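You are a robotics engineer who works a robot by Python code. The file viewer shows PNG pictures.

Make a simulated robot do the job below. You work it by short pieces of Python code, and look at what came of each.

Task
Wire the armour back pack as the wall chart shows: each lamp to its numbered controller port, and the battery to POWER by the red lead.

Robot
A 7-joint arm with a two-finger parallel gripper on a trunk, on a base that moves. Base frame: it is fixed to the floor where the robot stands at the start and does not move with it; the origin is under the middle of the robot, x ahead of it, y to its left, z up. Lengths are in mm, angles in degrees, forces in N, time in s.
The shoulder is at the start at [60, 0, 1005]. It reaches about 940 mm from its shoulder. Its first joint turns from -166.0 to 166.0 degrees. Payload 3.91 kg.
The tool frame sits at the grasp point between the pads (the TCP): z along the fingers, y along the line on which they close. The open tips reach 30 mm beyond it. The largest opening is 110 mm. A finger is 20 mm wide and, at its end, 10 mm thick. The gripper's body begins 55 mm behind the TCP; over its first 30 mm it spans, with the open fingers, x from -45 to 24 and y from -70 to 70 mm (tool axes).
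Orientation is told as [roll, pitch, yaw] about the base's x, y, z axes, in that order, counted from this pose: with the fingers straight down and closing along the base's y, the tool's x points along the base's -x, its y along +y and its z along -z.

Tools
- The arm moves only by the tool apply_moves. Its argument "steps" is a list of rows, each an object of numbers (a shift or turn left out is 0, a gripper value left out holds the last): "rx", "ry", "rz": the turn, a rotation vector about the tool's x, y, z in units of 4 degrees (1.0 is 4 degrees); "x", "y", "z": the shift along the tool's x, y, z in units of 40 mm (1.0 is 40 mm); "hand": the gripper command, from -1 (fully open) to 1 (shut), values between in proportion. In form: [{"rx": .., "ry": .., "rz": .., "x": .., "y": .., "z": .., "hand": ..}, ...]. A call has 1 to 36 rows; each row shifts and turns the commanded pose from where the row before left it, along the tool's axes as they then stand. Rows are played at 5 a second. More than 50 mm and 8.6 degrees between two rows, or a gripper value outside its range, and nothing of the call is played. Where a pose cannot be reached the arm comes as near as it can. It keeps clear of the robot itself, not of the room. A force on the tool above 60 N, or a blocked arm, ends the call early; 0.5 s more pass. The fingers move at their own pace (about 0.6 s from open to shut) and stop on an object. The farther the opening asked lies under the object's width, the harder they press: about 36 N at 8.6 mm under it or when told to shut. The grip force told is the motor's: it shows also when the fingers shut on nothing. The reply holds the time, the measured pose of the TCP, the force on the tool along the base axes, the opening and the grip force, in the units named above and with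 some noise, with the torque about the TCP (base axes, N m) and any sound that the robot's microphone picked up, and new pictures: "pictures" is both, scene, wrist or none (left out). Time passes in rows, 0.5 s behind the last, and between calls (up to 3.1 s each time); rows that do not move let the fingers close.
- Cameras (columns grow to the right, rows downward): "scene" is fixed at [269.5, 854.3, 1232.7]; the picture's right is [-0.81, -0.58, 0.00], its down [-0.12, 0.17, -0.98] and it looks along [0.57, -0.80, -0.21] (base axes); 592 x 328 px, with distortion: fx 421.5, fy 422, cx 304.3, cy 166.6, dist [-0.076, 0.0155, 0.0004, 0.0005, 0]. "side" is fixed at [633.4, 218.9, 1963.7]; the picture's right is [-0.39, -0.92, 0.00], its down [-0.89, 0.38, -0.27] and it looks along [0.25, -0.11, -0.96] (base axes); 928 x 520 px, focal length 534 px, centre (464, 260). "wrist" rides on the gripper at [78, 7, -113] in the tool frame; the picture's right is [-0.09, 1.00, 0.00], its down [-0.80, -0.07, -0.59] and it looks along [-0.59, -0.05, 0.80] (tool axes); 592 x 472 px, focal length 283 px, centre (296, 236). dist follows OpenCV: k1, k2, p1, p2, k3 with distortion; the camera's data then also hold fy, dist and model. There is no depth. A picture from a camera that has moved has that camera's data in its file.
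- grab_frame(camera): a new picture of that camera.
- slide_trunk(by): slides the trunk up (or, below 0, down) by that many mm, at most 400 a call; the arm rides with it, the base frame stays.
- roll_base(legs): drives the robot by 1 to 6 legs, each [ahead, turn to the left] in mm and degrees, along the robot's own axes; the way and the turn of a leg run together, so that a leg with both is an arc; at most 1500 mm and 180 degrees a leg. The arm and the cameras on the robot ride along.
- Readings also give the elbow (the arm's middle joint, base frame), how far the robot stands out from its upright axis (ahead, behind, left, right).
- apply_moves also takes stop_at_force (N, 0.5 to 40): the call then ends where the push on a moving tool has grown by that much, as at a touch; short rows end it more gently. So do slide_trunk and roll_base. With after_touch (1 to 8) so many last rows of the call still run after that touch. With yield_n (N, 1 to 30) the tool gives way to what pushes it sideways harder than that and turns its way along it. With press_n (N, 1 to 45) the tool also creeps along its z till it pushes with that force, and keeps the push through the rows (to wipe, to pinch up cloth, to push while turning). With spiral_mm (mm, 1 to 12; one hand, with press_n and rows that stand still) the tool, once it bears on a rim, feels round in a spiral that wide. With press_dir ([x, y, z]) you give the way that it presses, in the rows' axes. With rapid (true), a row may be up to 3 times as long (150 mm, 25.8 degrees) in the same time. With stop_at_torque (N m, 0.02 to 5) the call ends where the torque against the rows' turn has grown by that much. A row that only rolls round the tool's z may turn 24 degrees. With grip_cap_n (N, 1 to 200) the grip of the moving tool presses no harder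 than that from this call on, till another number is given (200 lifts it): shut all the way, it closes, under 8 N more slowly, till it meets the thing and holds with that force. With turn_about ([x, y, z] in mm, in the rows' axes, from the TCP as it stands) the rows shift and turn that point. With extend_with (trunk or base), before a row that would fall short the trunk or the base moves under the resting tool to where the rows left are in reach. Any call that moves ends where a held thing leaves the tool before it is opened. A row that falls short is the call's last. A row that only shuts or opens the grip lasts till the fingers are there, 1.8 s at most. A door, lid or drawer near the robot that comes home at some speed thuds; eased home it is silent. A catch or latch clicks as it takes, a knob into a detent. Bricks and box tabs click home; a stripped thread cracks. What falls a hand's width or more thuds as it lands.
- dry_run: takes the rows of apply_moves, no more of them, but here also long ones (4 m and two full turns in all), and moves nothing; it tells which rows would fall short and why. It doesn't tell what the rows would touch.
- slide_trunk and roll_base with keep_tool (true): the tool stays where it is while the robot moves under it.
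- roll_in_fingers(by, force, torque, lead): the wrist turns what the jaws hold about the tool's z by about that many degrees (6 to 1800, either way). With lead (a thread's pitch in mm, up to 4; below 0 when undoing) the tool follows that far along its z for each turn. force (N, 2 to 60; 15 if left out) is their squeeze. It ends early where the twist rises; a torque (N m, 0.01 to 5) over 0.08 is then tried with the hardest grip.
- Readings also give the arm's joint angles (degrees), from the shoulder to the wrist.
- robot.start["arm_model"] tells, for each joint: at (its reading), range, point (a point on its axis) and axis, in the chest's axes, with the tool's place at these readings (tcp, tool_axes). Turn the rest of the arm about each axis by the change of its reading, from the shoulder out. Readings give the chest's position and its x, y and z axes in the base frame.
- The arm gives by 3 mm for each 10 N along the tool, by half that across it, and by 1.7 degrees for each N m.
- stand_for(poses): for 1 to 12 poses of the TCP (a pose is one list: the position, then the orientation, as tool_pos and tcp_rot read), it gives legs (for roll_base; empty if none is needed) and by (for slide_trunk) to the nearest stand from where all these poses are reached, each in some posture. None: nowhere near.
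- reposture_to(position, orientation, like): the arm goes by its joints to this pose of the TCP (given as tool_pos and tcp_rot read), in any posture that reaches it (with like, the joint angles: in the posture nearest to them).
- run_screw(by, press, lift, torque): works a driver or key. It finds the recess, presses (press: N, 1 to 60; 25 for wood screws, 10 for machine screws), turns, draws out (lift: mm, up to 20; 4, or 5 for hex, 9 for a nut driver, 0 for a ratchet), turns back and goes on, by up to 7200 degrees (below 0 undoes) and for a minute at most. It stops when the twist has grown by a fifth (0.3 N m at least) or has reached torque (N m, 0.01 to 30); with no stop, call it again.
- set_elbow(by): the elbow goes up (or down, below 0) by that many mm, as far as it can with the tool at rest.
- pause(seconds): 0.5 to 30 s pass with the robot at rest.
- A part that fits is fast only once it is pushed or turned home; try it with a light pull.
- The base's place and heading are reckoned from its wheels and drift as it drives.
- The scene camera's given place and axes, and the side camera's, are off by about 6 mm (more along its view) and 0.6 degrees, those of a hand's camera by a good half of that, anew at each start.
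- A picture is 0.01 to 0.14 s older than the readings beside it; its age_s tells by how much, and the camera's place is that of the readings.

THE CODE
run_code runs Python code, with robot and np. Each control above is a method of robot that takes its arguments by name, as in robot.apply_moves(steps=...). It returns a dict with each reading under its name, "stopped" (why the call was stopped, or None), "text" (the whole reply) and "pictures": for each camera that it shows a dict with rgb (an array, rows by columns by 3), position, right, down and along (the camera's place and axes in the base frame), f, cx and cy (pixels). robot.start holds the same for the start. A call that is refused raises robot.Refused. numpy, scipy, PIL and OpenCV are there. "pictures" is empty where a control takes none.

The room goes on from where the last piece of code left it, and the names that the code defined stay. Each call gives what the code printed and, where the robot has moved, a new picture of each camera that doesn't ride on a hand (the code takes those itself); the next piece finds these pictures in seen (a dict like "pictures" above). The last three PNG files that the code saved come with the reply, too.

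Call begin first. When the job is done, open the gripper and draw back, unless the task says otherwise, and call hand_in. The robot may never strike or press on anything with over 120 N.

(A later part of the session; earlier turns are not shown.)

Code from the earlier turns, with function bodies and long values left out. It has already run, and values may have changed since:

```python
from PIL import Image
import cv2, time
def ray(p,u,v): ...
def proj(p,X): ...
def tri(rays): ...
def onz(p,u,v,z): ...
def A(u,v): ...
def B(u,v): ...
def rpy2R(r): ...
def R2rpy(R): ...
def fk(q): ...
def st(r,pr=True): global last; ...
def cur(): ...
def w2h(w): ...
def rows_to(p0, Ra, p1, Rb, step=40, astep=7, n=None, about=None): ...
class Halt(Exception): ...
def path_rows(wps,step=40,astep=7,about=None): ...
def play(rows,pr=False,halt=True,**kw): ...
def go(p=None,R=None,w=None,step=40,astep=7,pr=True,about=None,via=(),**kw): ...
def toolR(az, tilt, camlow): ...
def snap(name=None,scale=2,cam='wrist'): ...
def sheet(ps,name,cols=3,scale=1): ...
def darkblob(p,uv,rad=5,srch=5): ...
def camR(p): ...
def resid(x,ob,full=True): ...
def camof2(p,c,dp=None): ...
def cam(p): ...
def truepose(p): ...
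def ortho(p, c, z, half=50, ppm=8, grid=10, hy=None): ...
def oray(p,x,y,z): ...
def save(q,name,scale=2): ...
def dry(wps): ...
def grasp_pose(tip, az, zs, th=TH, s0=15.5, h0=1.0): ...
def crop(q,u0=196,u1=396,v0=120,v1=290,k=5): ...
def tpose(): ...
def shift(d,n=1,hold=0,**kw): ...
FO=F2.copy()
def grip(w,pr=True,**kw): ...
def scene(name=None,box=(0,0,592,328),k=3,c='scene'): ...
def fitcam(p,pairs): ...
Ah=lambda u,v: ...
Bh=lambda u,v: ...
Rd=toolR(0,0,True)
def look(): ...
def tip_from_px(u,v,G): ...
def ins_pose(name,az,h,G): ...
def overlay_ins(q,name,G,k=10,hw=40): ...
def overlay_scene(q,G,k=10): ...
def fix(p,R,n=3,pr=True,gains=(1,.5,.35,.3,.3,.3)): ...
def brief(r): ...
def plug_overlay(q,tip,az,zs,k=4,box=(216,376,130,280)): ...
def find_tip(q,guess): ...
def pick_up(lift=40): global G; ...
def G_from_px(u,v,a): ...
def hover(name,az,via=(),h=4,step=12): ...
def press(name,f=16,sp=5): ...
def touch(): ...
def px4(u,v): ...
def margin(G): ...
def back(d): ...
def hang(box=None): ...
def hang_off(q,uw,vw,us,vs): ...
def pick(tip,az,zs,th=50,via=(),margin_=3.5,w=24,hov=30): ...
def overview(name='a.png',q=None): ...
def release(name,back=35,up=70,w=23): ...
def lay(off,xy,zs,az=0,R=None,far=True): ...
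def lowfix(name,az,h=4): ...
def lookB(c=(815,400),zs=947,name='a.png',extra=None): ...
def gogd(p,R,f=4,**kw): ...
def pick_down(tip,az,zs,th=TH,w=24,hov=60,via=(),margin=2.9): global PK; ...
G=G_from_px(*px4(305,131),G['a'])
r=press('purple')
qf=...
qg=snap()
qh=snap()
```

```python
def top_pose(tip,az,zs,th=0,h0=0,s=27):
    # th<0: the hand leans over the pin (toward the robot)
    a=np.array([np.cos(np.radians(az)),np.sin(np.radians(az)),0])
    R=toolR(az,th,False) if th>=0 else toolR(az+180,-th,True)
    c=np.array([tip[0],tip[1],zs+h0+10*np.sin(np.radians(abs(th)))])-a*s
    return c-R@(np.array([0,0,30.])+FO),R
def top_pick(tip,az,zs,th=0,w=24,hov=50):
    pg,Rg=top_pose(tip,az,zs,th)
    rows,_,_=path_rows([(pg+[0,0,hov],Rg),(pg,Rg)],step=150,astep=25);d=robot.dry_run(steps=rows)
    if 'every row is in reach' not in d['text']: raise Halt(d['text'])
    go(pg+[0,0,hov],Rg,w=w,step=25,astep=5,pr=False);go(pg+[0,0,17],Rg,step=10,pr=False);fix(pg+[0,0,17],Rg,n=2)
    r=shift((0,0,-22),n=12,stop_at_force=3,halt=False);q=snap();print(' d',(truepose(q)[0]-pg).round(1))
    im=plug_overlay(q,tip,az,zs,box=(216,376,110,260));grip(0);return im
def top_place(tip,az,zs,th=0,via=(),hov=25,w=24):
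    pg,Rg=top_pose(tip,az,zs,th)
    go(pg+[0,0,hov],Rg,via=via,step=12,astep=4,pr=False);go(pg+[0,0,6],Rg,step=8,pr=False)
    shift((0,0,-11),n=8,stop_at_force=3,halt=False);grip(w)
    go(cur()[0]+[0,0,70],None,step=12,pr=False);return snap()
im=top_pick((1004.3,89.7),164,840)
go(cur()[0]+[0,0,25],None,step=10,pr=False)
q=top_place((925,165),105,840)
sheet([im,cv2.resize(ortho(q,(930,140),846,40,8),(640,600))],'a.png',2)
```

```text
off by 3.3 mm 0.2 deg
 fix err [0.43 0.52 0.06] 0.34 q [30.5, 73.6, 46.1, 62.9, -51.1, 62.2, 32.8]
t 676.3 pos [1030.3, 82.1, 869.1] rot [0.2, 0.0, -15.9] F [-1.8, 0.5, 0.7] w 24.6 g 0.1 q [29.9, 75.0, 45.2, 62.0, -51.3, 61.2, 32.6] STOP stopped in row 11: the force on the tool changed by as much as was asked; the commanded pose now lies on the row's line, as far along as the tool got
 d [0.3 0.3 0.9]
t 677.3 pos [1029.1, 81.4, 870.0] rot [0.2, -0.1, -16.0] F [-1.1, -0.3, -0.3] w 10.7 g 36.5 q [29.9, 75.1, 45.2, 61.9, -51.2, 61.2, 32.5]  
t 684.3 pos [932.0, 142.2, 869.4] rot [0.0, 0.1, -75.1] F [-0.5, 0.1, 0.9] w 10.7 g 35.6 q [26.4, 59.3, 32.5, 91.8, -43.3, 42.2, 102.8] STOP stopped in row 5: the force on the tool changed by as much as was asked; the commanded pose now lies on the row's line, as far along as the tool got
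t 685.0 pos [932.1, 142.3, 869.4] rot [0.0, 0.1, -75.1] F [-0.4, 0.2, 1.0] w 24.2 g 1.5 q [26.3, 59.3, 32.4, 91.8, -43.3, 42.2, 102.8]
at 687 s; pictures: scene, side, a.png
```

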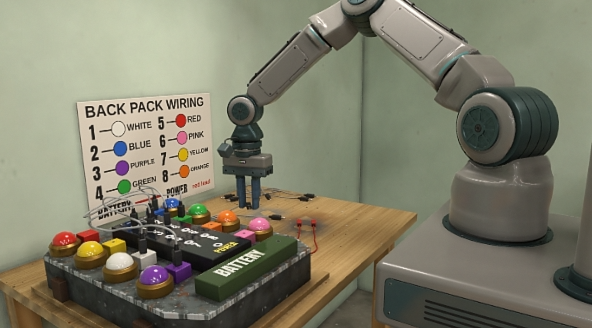

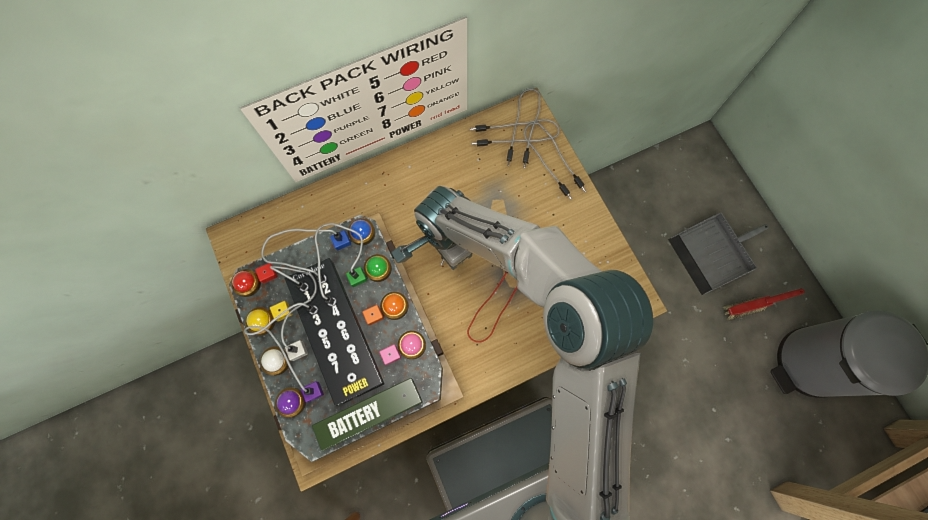

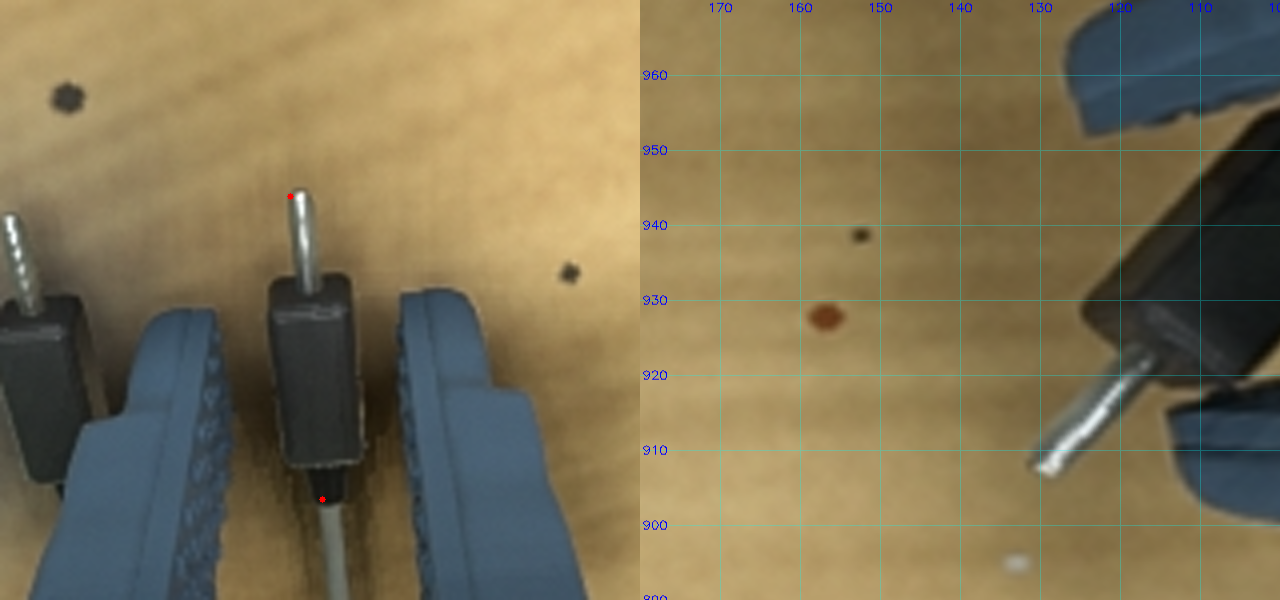

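```python
im0=crop(q,196,396,120,290,3)
go(cur()[0]+[0,0,-55],None,step=6,pr=False);shift((0,0,-20),n=10,stop_at_force=3,halt=False);grip(70)
go(cur()[0]+[0,0,80],None,step=12,pr=False);q=snap()
sheet([im0,cv2.resize(ortho(q,(935,140),846,40,8),(600,510))],'a.png',2)
Image.fromarray(ortho(q,(935,140),846,40,8)).save('b.png')
```

```text
t 691.8 pos [931.3, 141.6, 870.6] rot [0.0, 0.1, -75.1] F [0.3, -0.4, 0.5] w 24.2 g 1.3 q [25.8, 59.0, 31.5, 91.9, -42.3, 41.6, 102.1] STOP stopped in row 9: the force on the tool changed by as much as was asked; the commanded pose now lies on the row's line, as far along as the tool got
t 692.7 pos [931.3, 141.6, 870.6] rot [0.0, 0.0, -75.1] F [-0.2, 0.1, 0.8] w 70.0 g 0.0 q [25.8, 59.0, 31.5, 91.9, -42.3, 41.6, 102.1]
at 695 s; pictures: scene, side, a.png, b.png
```

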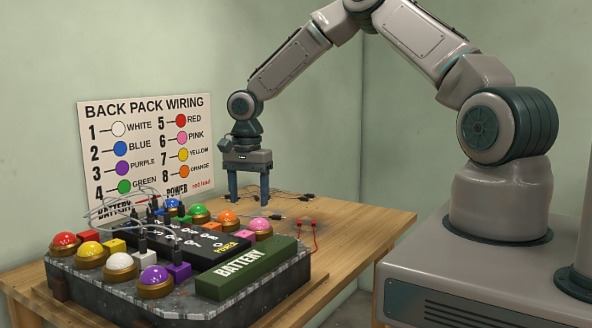

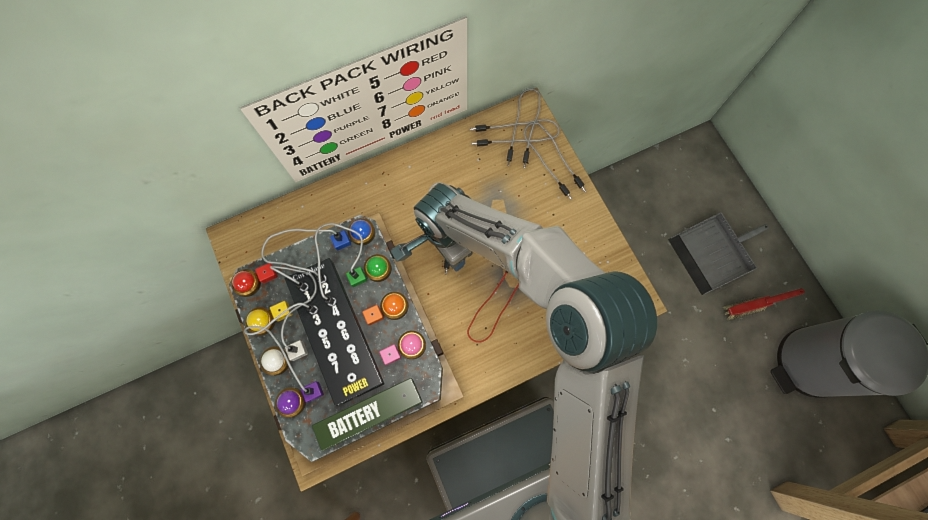

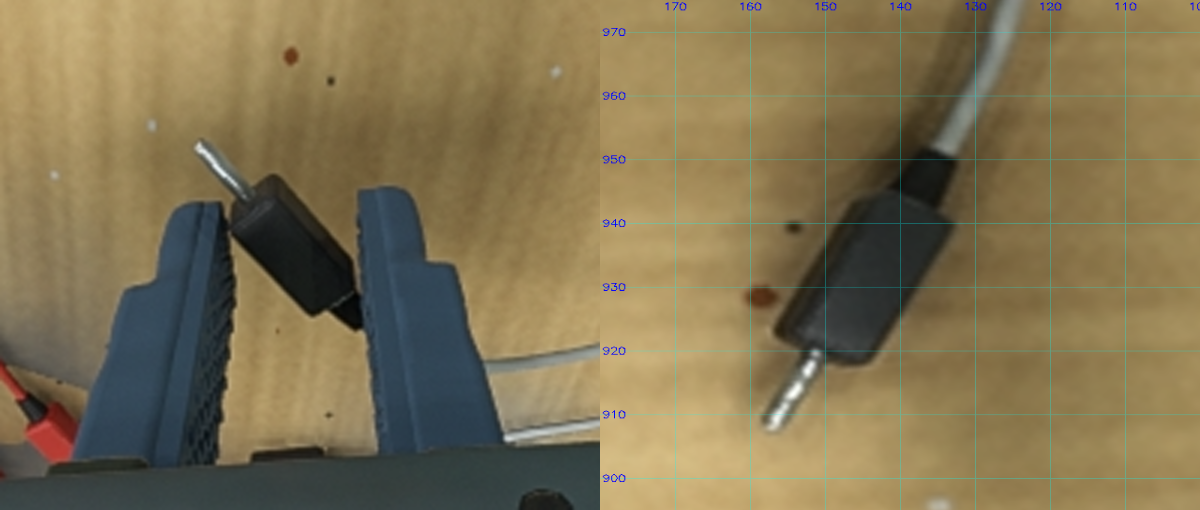

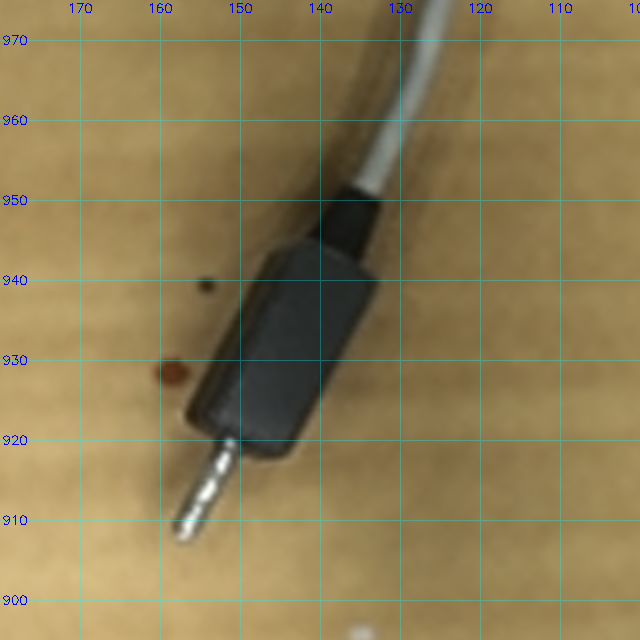

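```python
im=top_pick((907.3,157.7),152.3,840)
go(cur()[0]+[0,0,15],None,step=10,pr=False)
q=top_place((835,170),158,840,hov=15,w=60)
Image.fromarray(ortho(q,(855,160),846,40,8)).save('a.png')
```

```text
fix err [-0.17 -1.18 -0.22] 0.21 q [31.9, 60.9, 41.5, 92.5, -51.6, 47.7, 60.9]
t 703.3 pos [930.6, 143.4, 869.7] rot [-0.1, 0.1, -28.0] F [-0.7, -0.1, 1.2] w 24.3 g 0.1 q [31.0, 62.3, 40.2, 92.0, -52.2, 46.3, 61.3] STOP stopped in row 11: the force on the tool changed by as much as was asked; the commanded pose now lies on the row's line, as far along as the tool got
 d [ 0.4 -0.2  0.3]
t 704.5 pos [930.4, 144.9, 870.4] rot [-0.1, 0.0, -27.9] F [-0.4, -0.1, 0.5] w 10.8 g 35.6 q [30.9, 62.2, 40.2, 92.1, -52.2, 46.2, 61.5]  
t 709.3 pos [858.7, 160.7, 870.7] rot [0.2, 0.0, -21.8] F [-0.2, -0.3, 0.0] w 10.7 g 35.7 q [32.2, 55.7, 38.3, 108.2, -56.9, 37.6, 65.2] STOP stopped in row 5: the force on the tool changed by as much as was asked; the commanded pose now lies on the row's line, as far along as the tool got
t 710.2 pos [858.9, 161.1, 870.8] rot [0.2, 0.0, -21.8] F [-0.6, -0.6, 0.6] w 59.6 g 0.2 q [32.2, 55.7, 38.3, 108.2, -56.8, 37.6, 65.3]  
  off by 3.4 mm 0.0 deg
at 712 s; pictures: scene, side, a.png
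```

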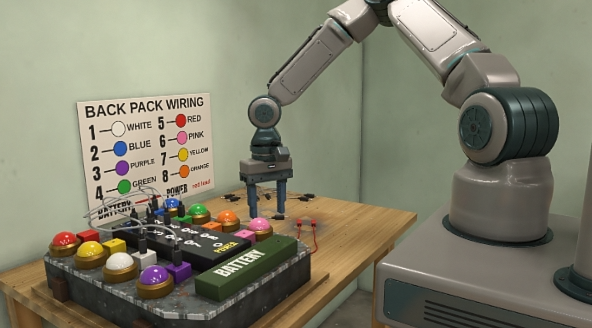

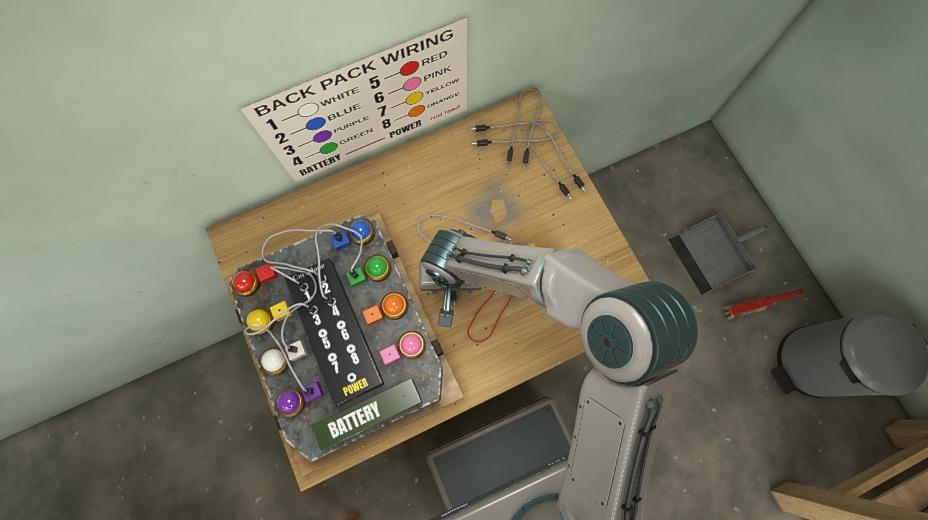

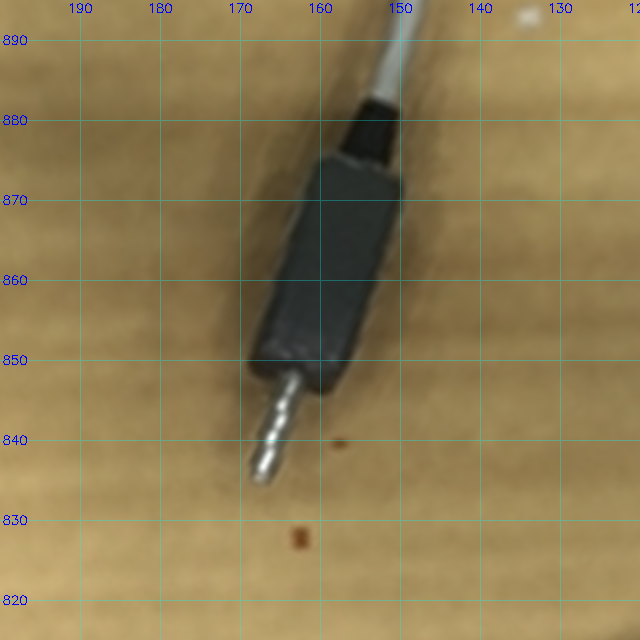

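```python
im=pick((834.5,167.8),162,840,th=53,hov=50)
ims=pick_up(40);sheet([im,ims[1]],'a.png',2)
```

```text
off by 3.4 mm 0.2 deg
 fix err [-0.05  0.29 -0.49] 0.03 q [26.3, 83.4, 44.5, 56.2, -25.9, 103.5, 31.1]
t 722.0 pos [879.1, 152.2, 866.6] rot [0.1, 53.0, -18.2] F [-0.6, -0.8, 1.3] w 23.7 g 0.0 q [26.2, 84.8, 45.0, 55.3, -27.0, 103.3, 31.1] STOP stopped in row 10: the force on the tool changed by as much as was asked; the commanded pose now lies on the row's line, as far along as the tool got
 touch True corner h 0.81 d [-0.63  1.3   0.81]
t 723.0 pos [879.2, 152.3, 866.6] rot [0.1, 53.0, -18.2] F [0.0, -0.1, -0.1] w 11.0 g 36.9 q [26.2, 84.8, 45.0, 55.3, -27.0, 103.3, 31.1]  
{'tip': array([10.37,  1.1 , 48.46]), 'a': array([0.6, 0. , 0.8])} [292.67 167.59] w 11.0
at 725 s; pictures: scene, side, a.png
```

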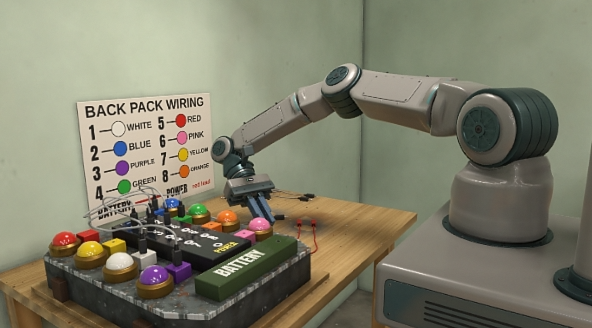

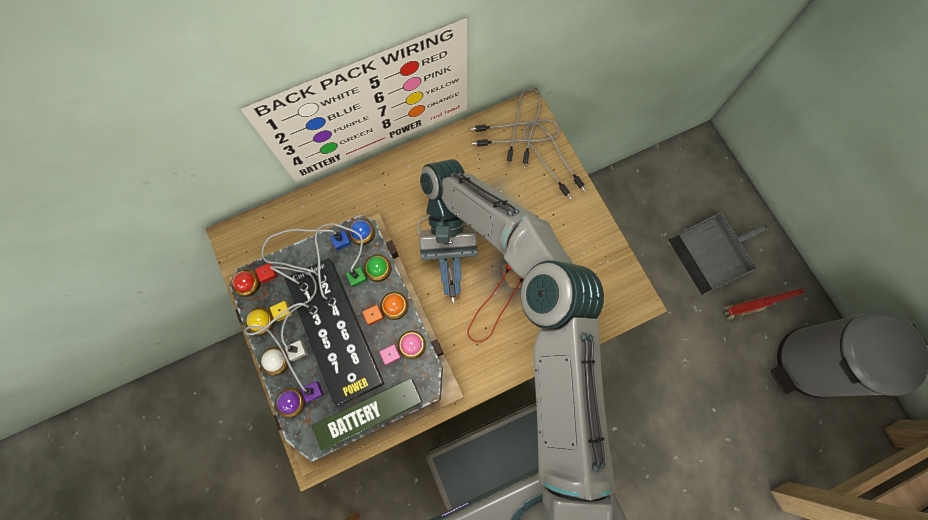

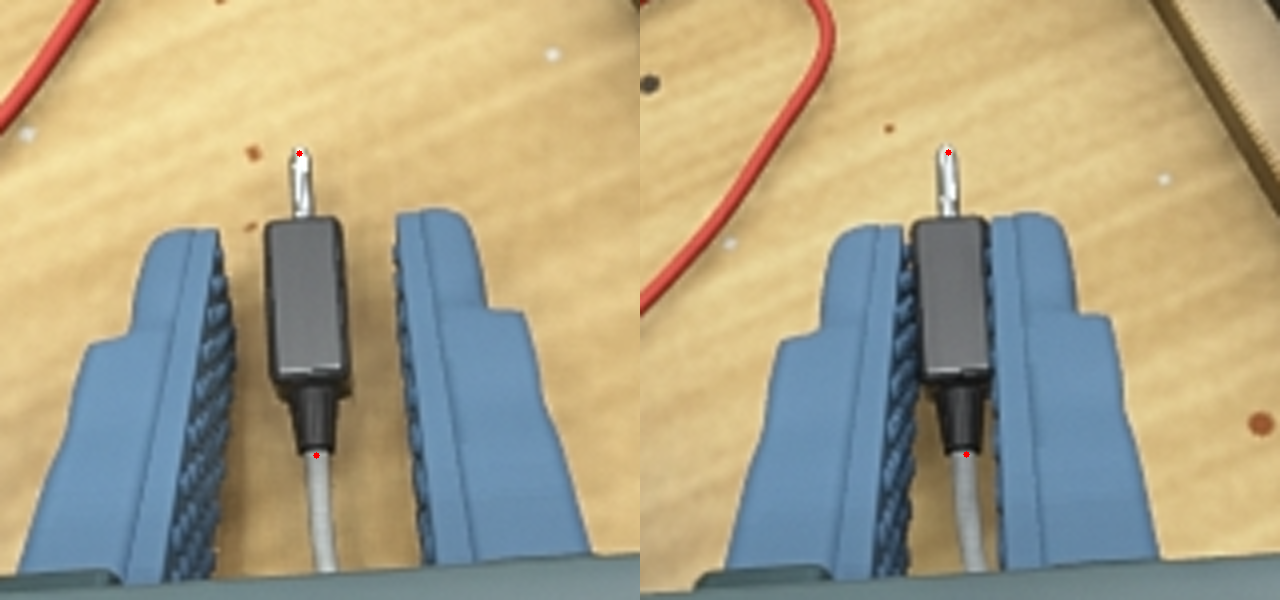

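```python
G=G_from_px(*px4(308,145),G['a']);print(margin(G))
go([890,90,1330],Rd,via=[([880,120,1050],toolR(170,25,False))],step=15,astep=4)
go([712,385,1340],Rd,via=[([730,180,1375],Rd),([712,385,1375],Rd)],step=12,astep=4)
q,im=hang();Image.fromarray(im).save('a.png')
```

```text
3.5144340438743207
t 731.1 pos [892.5, 90.0, 1327.8] rot [-0.1, 0.2, 0.2] F [0.3, -0.8, -0.5] w 11.0 g 35.8 q [47.8, 33.7, 67.4, 67.2, -31.1, 97.6, 12.2]  
  off by 3.3 mm 0.3 deg
t 739.5 pos [709.9, 384.1, 1339.9] rot [0.0, 0.1, 0.2] F [0.0, 0.0, -0.7] w 11.0 g 36.0 q [90.6, -1.5, 120.3, 92.4, 1.4, 86.8, 30.6]
at 743 s; pictures: scene, side, a.png
```

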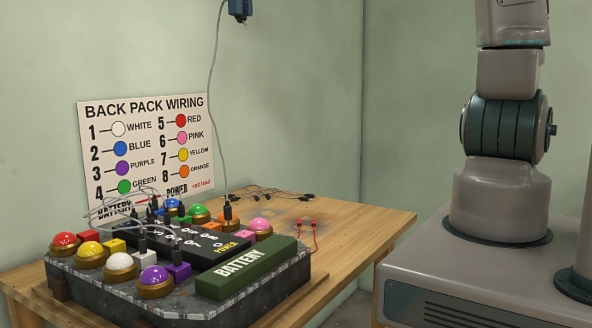

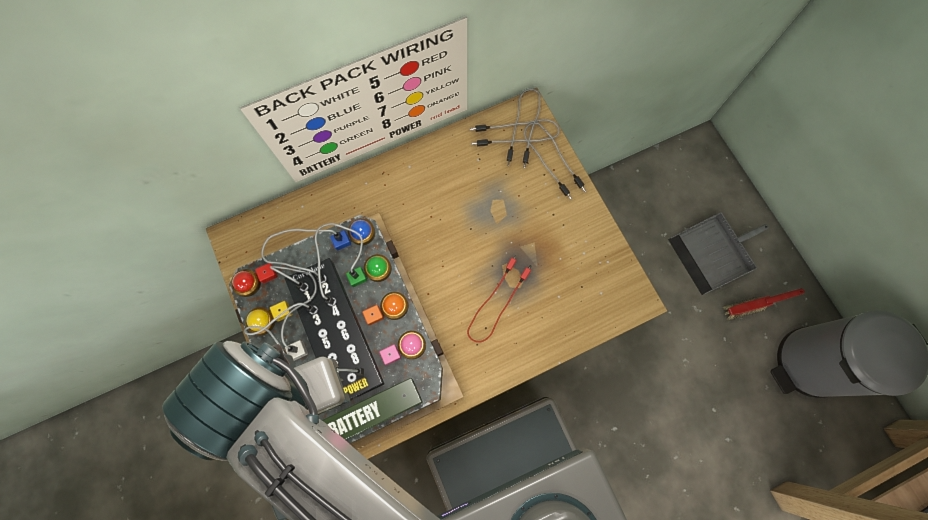

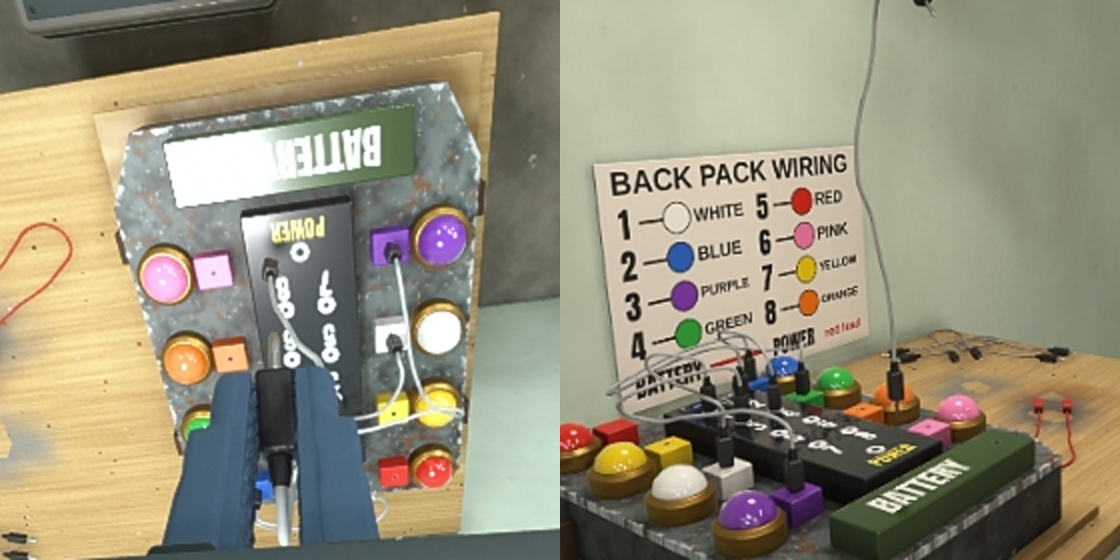

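```python
r=st(robot.reposture_to(position=[712,392,1345],orientation=[0,0,0],like=[-15,2,17,92,0,87,31]))
off=np.array([52,-13,-369.]);go([763-off[0],380-off[1],947-off[2]+16],Rd,step=6,pr=False)
q,im=hang();Image.fromarray(im).save('a.png')
```

```text
t 747.6 pos [710.7, 391.7, 1345.6] rot [0.4, -0.2, 0.1] F [0.1, -0.6, -0.1] w 11.0 g 36.3 q [117.1, -1.8, 147.8, 90.8, 1.2, 87.3, 31.7]
at 752 s; pictures: scene, side, a.png
```

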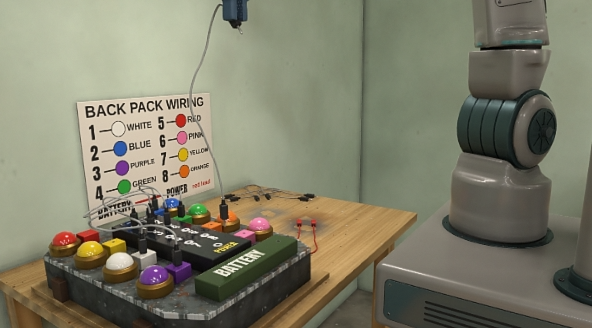

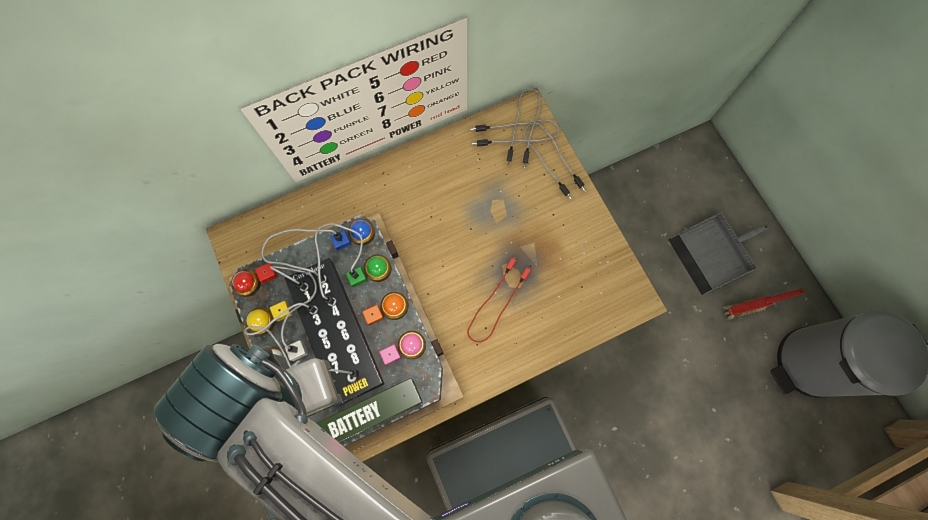

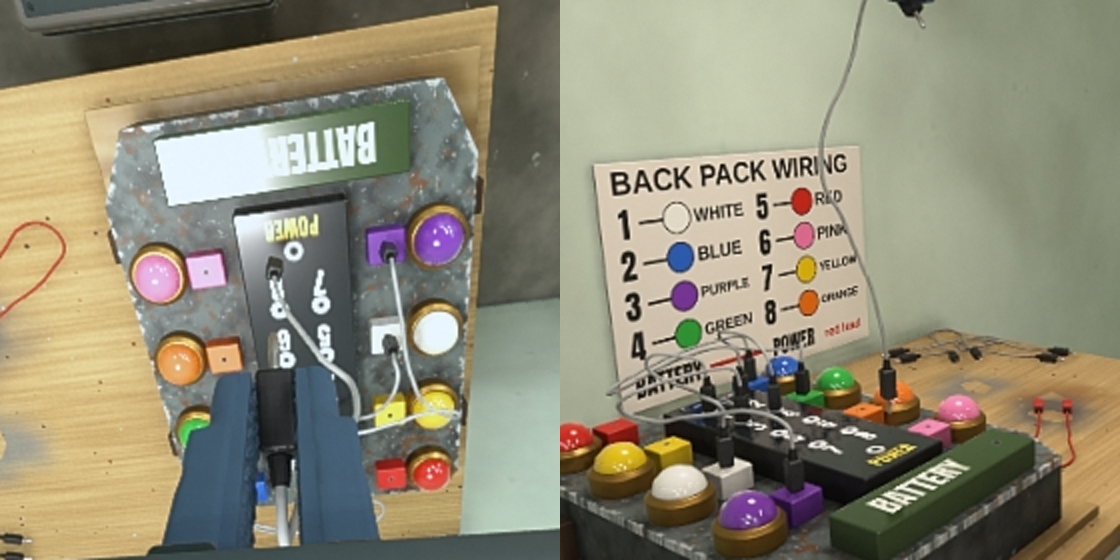

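```python
dry([([712,385,1380],Rd),([720,120,1380],Rd)])
go([720,120,1380],Rd,via=[([712,385,1380],Rd)],step=12)
r=st(robot.reposture_to(position=[860,120,1360],orientation=[0,0,0],like=[7,20,0,65,0,95,-7]));print(r['elbow'])
```

```text
every row is in reach
t 757.8 pos [718.1, 119.5, 1381.3] rot [-0.3, 0.3, -0.2] F [-0.6, 0.7, 0.4] w 11.0 g 36.4 q [105.9, 18.9, 117.1, 92.6, -17.0, 96.4, 11.8]  
t 762.0 pos [861.1, 119.7, 1359.5] rot [0.0, 0.2, -0.3] F [-0.5, 0.1, -0.4] w 11.0 g 35.8 q [8.1, 16.2, 1.0, 69.8, -0.2, 94.2, -5.9]  
[517.4, 155.5, 1501.8]
at 762 s; pictures: scene, side
```

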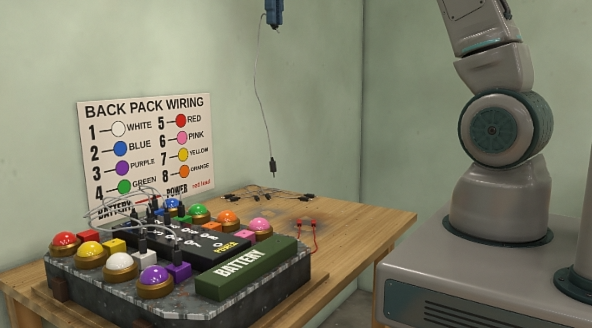

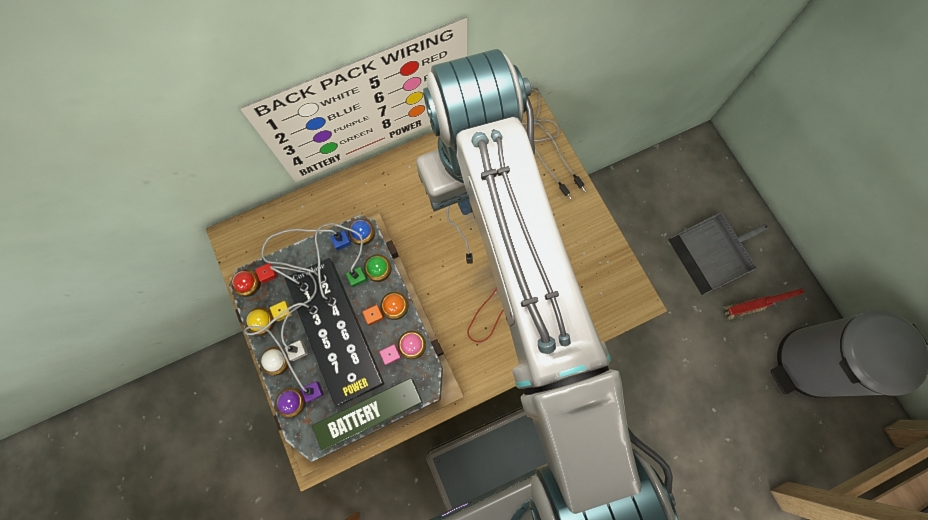

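```python
go([712,393,1335],Rd,via=[([770,260,1375],Rd),([712,393,1365],Rd)],step=12)
q,im=hang();Image.fromarray(im).save('a.png')
```

```text
t 771.2 pos [709.9, 391.9, 1335.7] rot [0.2, 0.1, 0.2] F [0.4, -0.1, -0.8] w 11.0 g 35.9 q [-14.4, 1.5, 18.1, 92.7, -0.3, 85.9, 33.5]
at 775 s; pictures: scene, side, a.png
```

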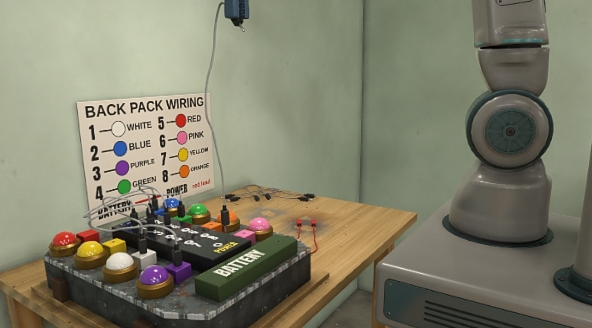

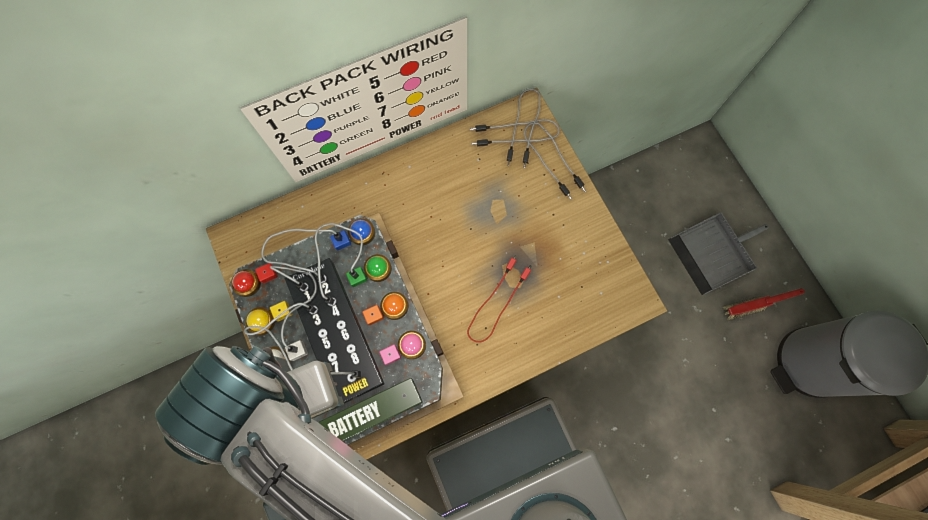

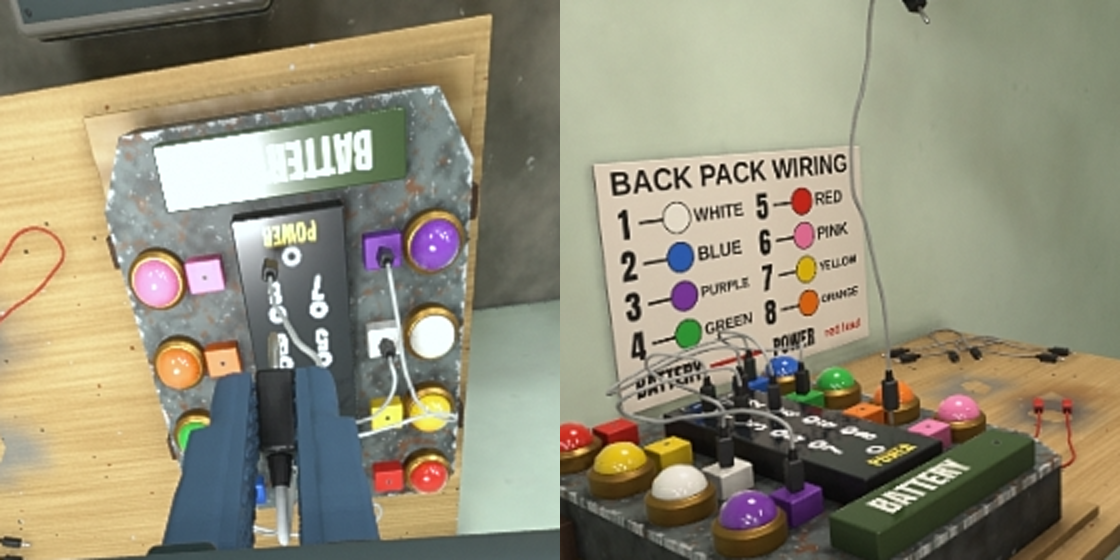

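```python
off=hang_off(q,270,268,891,394)
q=lay(off,(761,378),947,az=4)
im=ortho(q,(790,390),953,55,5)
Image.fromarray(im).save('a.png')
```

```text
B [763.73 383.41 991.71] [0.2 0.2] off [  55.33  -10.01 -370.37]
  off by 3.2 mm 0.5 deg
  off by 3.2 mm 0.4 deg
  off by 3.2 mm 0.1 deg
at 788 s; pictures: scene, side, a.png
```

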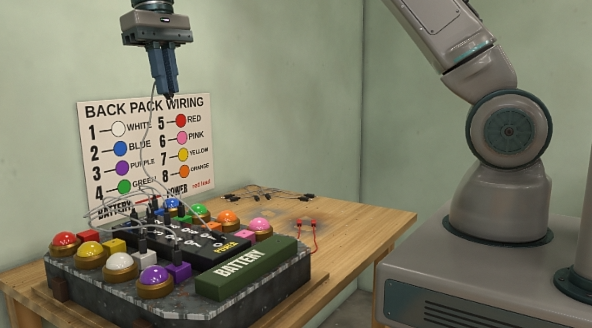

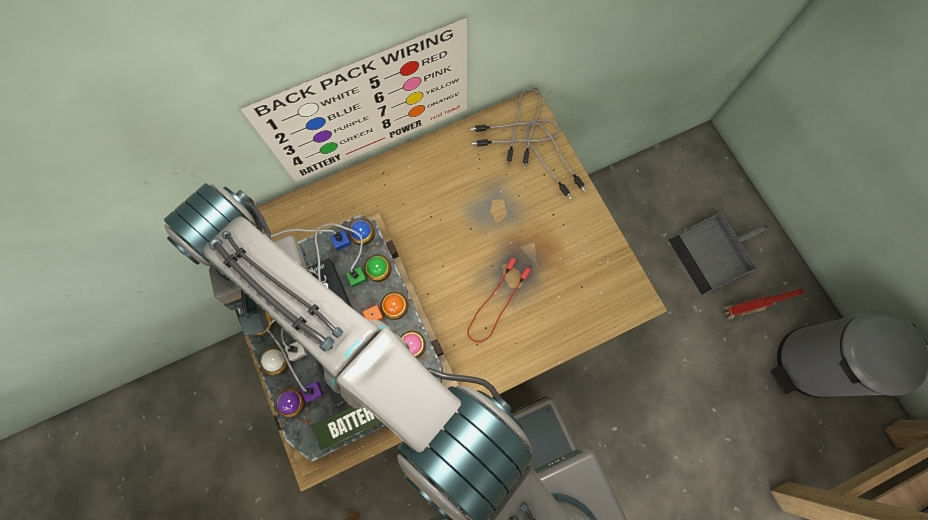

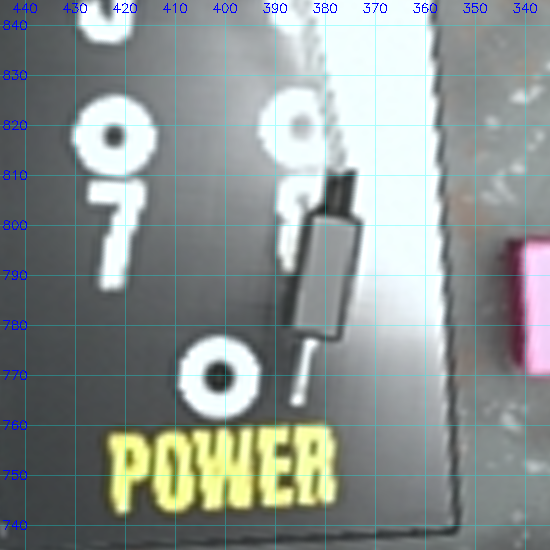

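```python
pi_,Ri=ins_pose('red',-8,35,G)
dry([([950,465,1150],toolR(-5,10,True)),([1000,495,1075],toolR(-8,28,True)),(pi_,Ri),(pi_-[0,0,50],Ri)])
gogd(pi_,Ri,via=[([950,465,1150],toolR(-5,10,True)),([1000,495,1075],toolR(-8,28,True))],step=8,astep=4)
q=snap()
def two(q,name='a.png',box=(40,140,260,300)):
    sheet([cv2.resize(q['rgb'][0:290,96:496],(800,580),interpolation=cv2.INTER_CUBIC),cv2.resize(scene(None,box,4)[0],(800,580),interpolation=cv2.INTER_AREA)],name,2)
two(q)
```

```text
every row is in reach
  off by 3.4 mm 0.2 deg
at 799 s; pictures: scene, side, a.png
```

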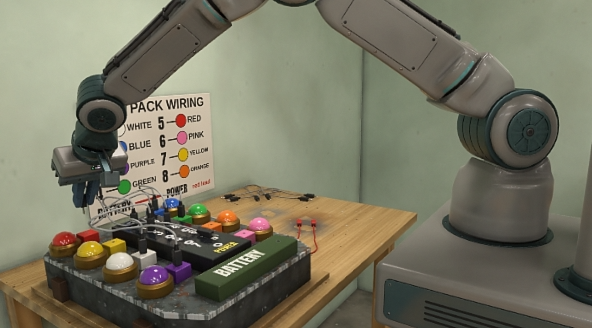

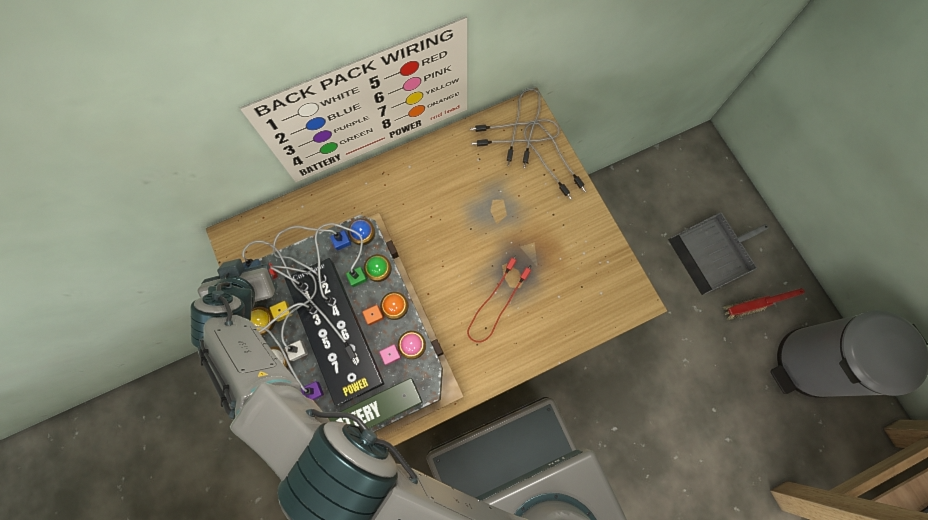

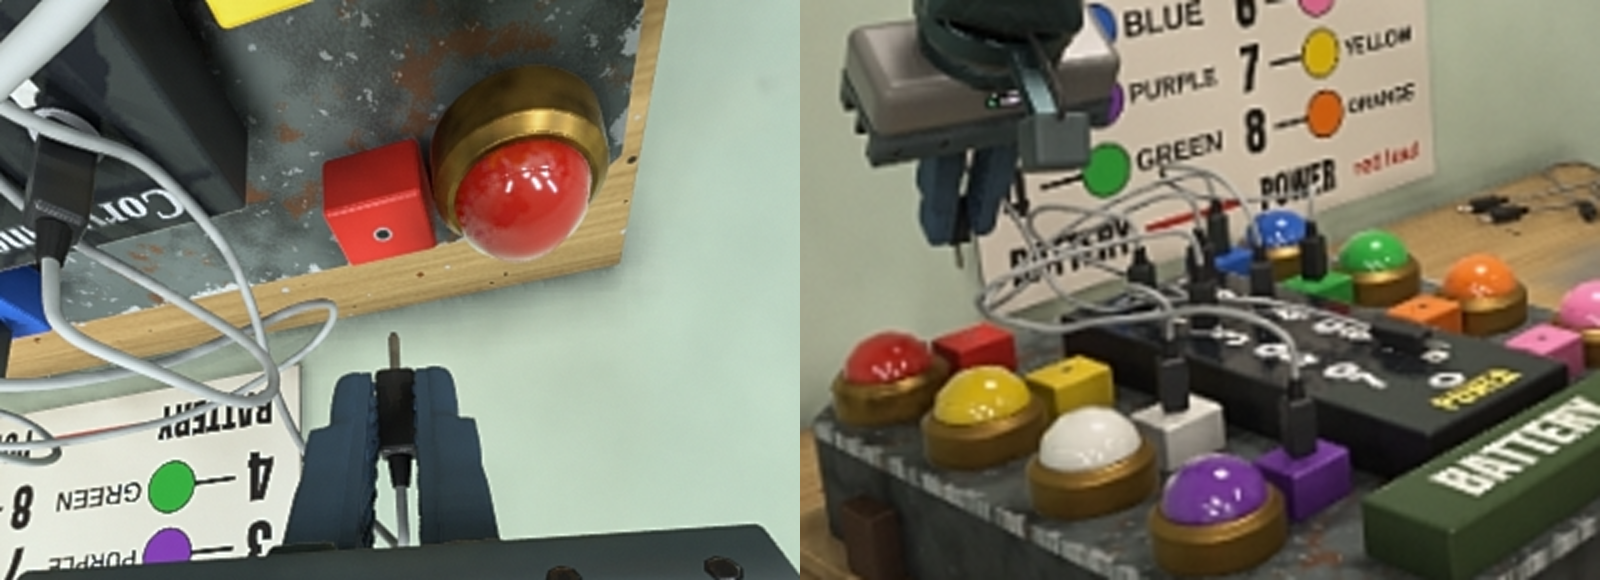

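```python
pi_,Ri=ins_pose('red',-8,4,G);gogd(pi_,Ri,step=5);q=fix(pi_,Ri);Image.fromarray(overlay_ins(q,'red',G,4)).save('c.png')
r=press('red')
if 'snap' in r['text']:
    q=release('red',back=30,up=90);Image.fromarray(crop(q,196,396,90,250,3)).save('b.png')
    qa,qb=lookB((825,390))
```

```text
fix err [-0.01  1.39  0.44] 0.13 q [-40.8, 52.8, -13.9, 78.7, -33.4, 25.5, 71.6]
 tip-hole [-0.07  1.34  4.41]
t 807.7 pos [1007.7, 495.7, 968.5] rot [-0.7, -39.7, -8.0] F [-3.2, -0.5, 3.9] w 11.0 g 35.9 q [-44.9, 55.8, -19.4, 79.5, -34.8, 22.0, 76.7] STOP stopped in row 10: it sank and bears again, or is held from two sides; the commanded pose is now the measured one
['force: [-3.2, -0.5, 3.9]', 'mean force: [-0.17, -0.91, 5.89]', 'torque: [-0.06, 0.09, -0.06]', 'gripper_width: 11.0', 'grip_force: 35.9', 'the tool went since the first touch: [-1.5, 0.9, -9.8]', 'heard: snap', 'stopped in row 10: it sank and bears again, or is held from two sides; the commanded pose is now the measured one']
 tip-hole [  1.4   -0.06 -15.99]
 pull [-2.8, -0.3, 2.6] [-2.4, -1.7, -3.0] [  1.2  -1.4 -15.5] []
at 829 s; pictures: scene, side, c.png, b.png, a.png
```

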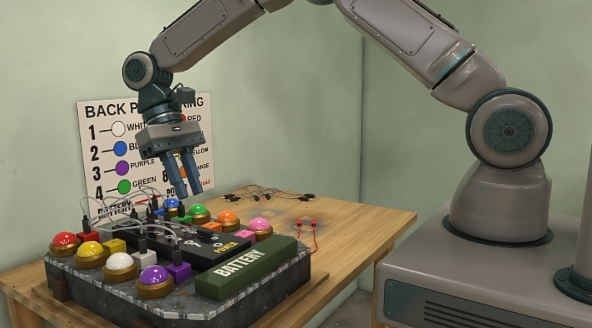

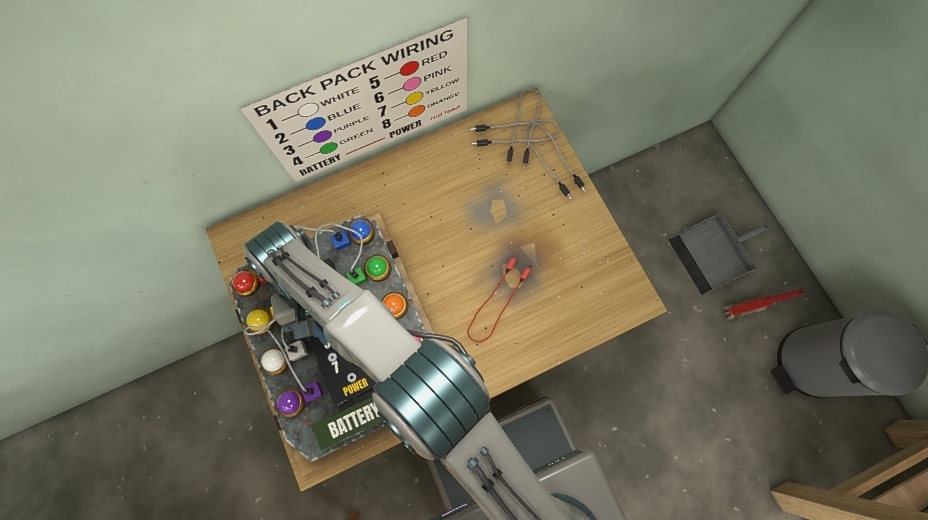

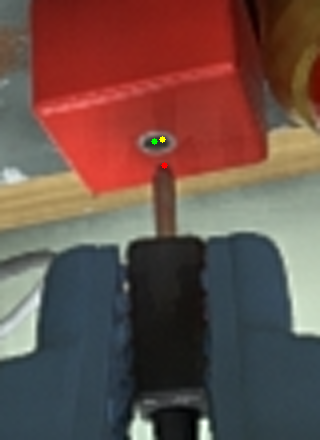

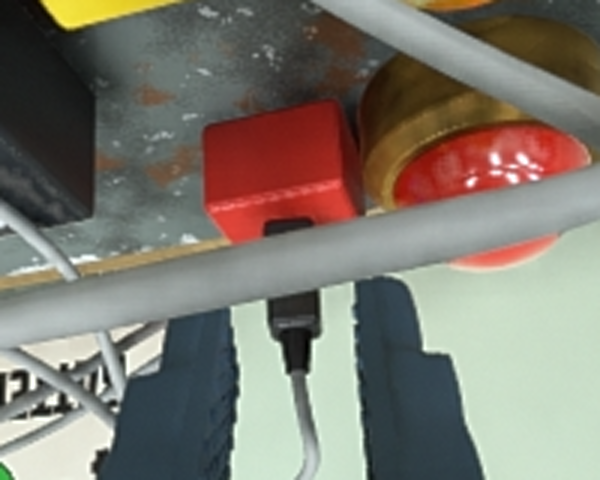

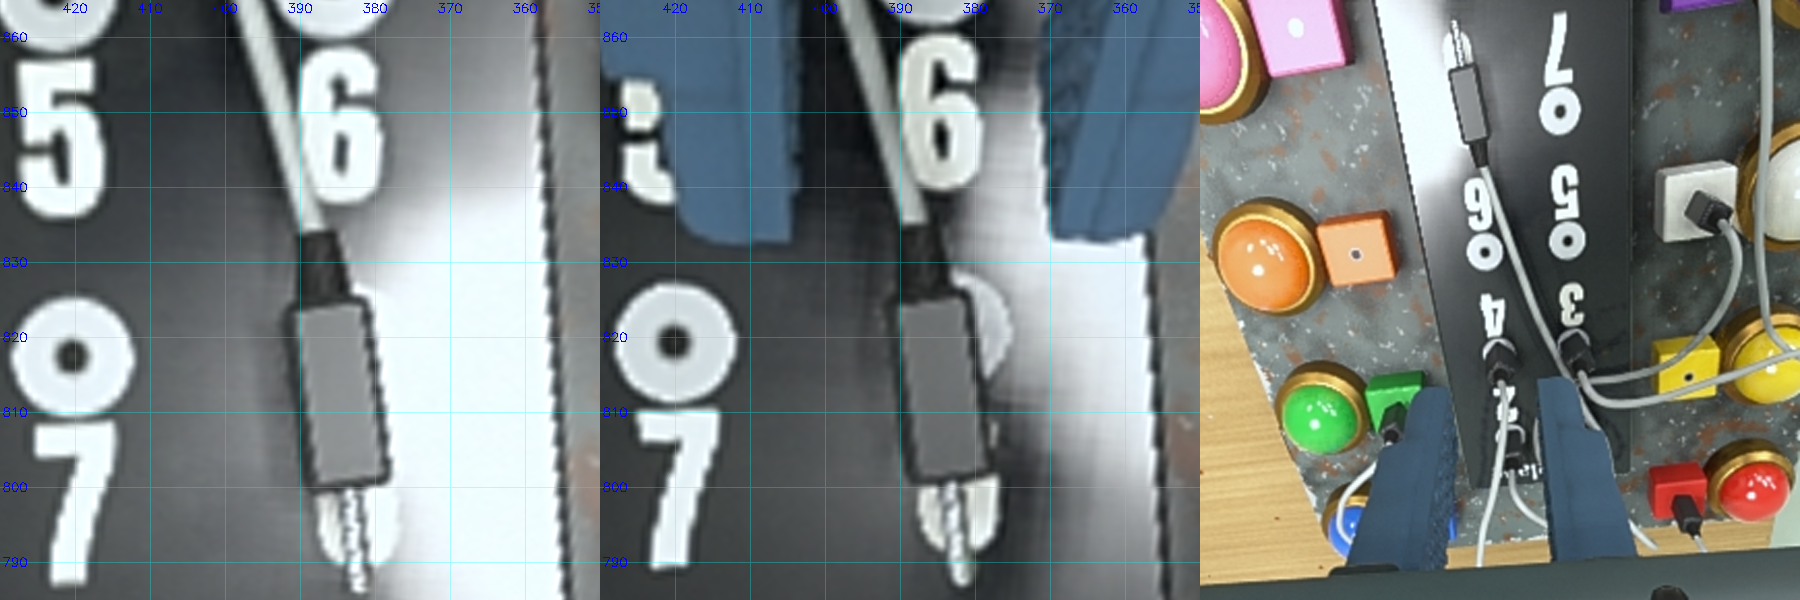

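```python
im=pick((786.2,382.2),187.2,947,th=46,hov=65,margin_=4.5)
Image.fromarray(im).save('a.png')
```

```text
off by 4.0 mm 0.2 deg
 fix err [ 0.71  0.3  -0.04] 0.18 q [-12.1, 59.9, 14.5, 68.4, 0.9, 97.0, 18.5]
t 838.8 pos [831.8, 386.4, 972.8] rot [0.0, 46.1, 6.9] F [-0.5, -0.8, 0.0] w 23.8 g 0.1 q [-12.2, 61.1, 14.3, 68.2, 0.7, 95.9, 18.2] STOP stopped in row 11: the force on the tool changed by as much as was asked; the commanded pose now lies on the row's line, as far along as the tool got
 touch True corner h -2.98 d [ 0.1  -0.65 -2.97]
at 839 s; pictures: scene, side, a.png
```

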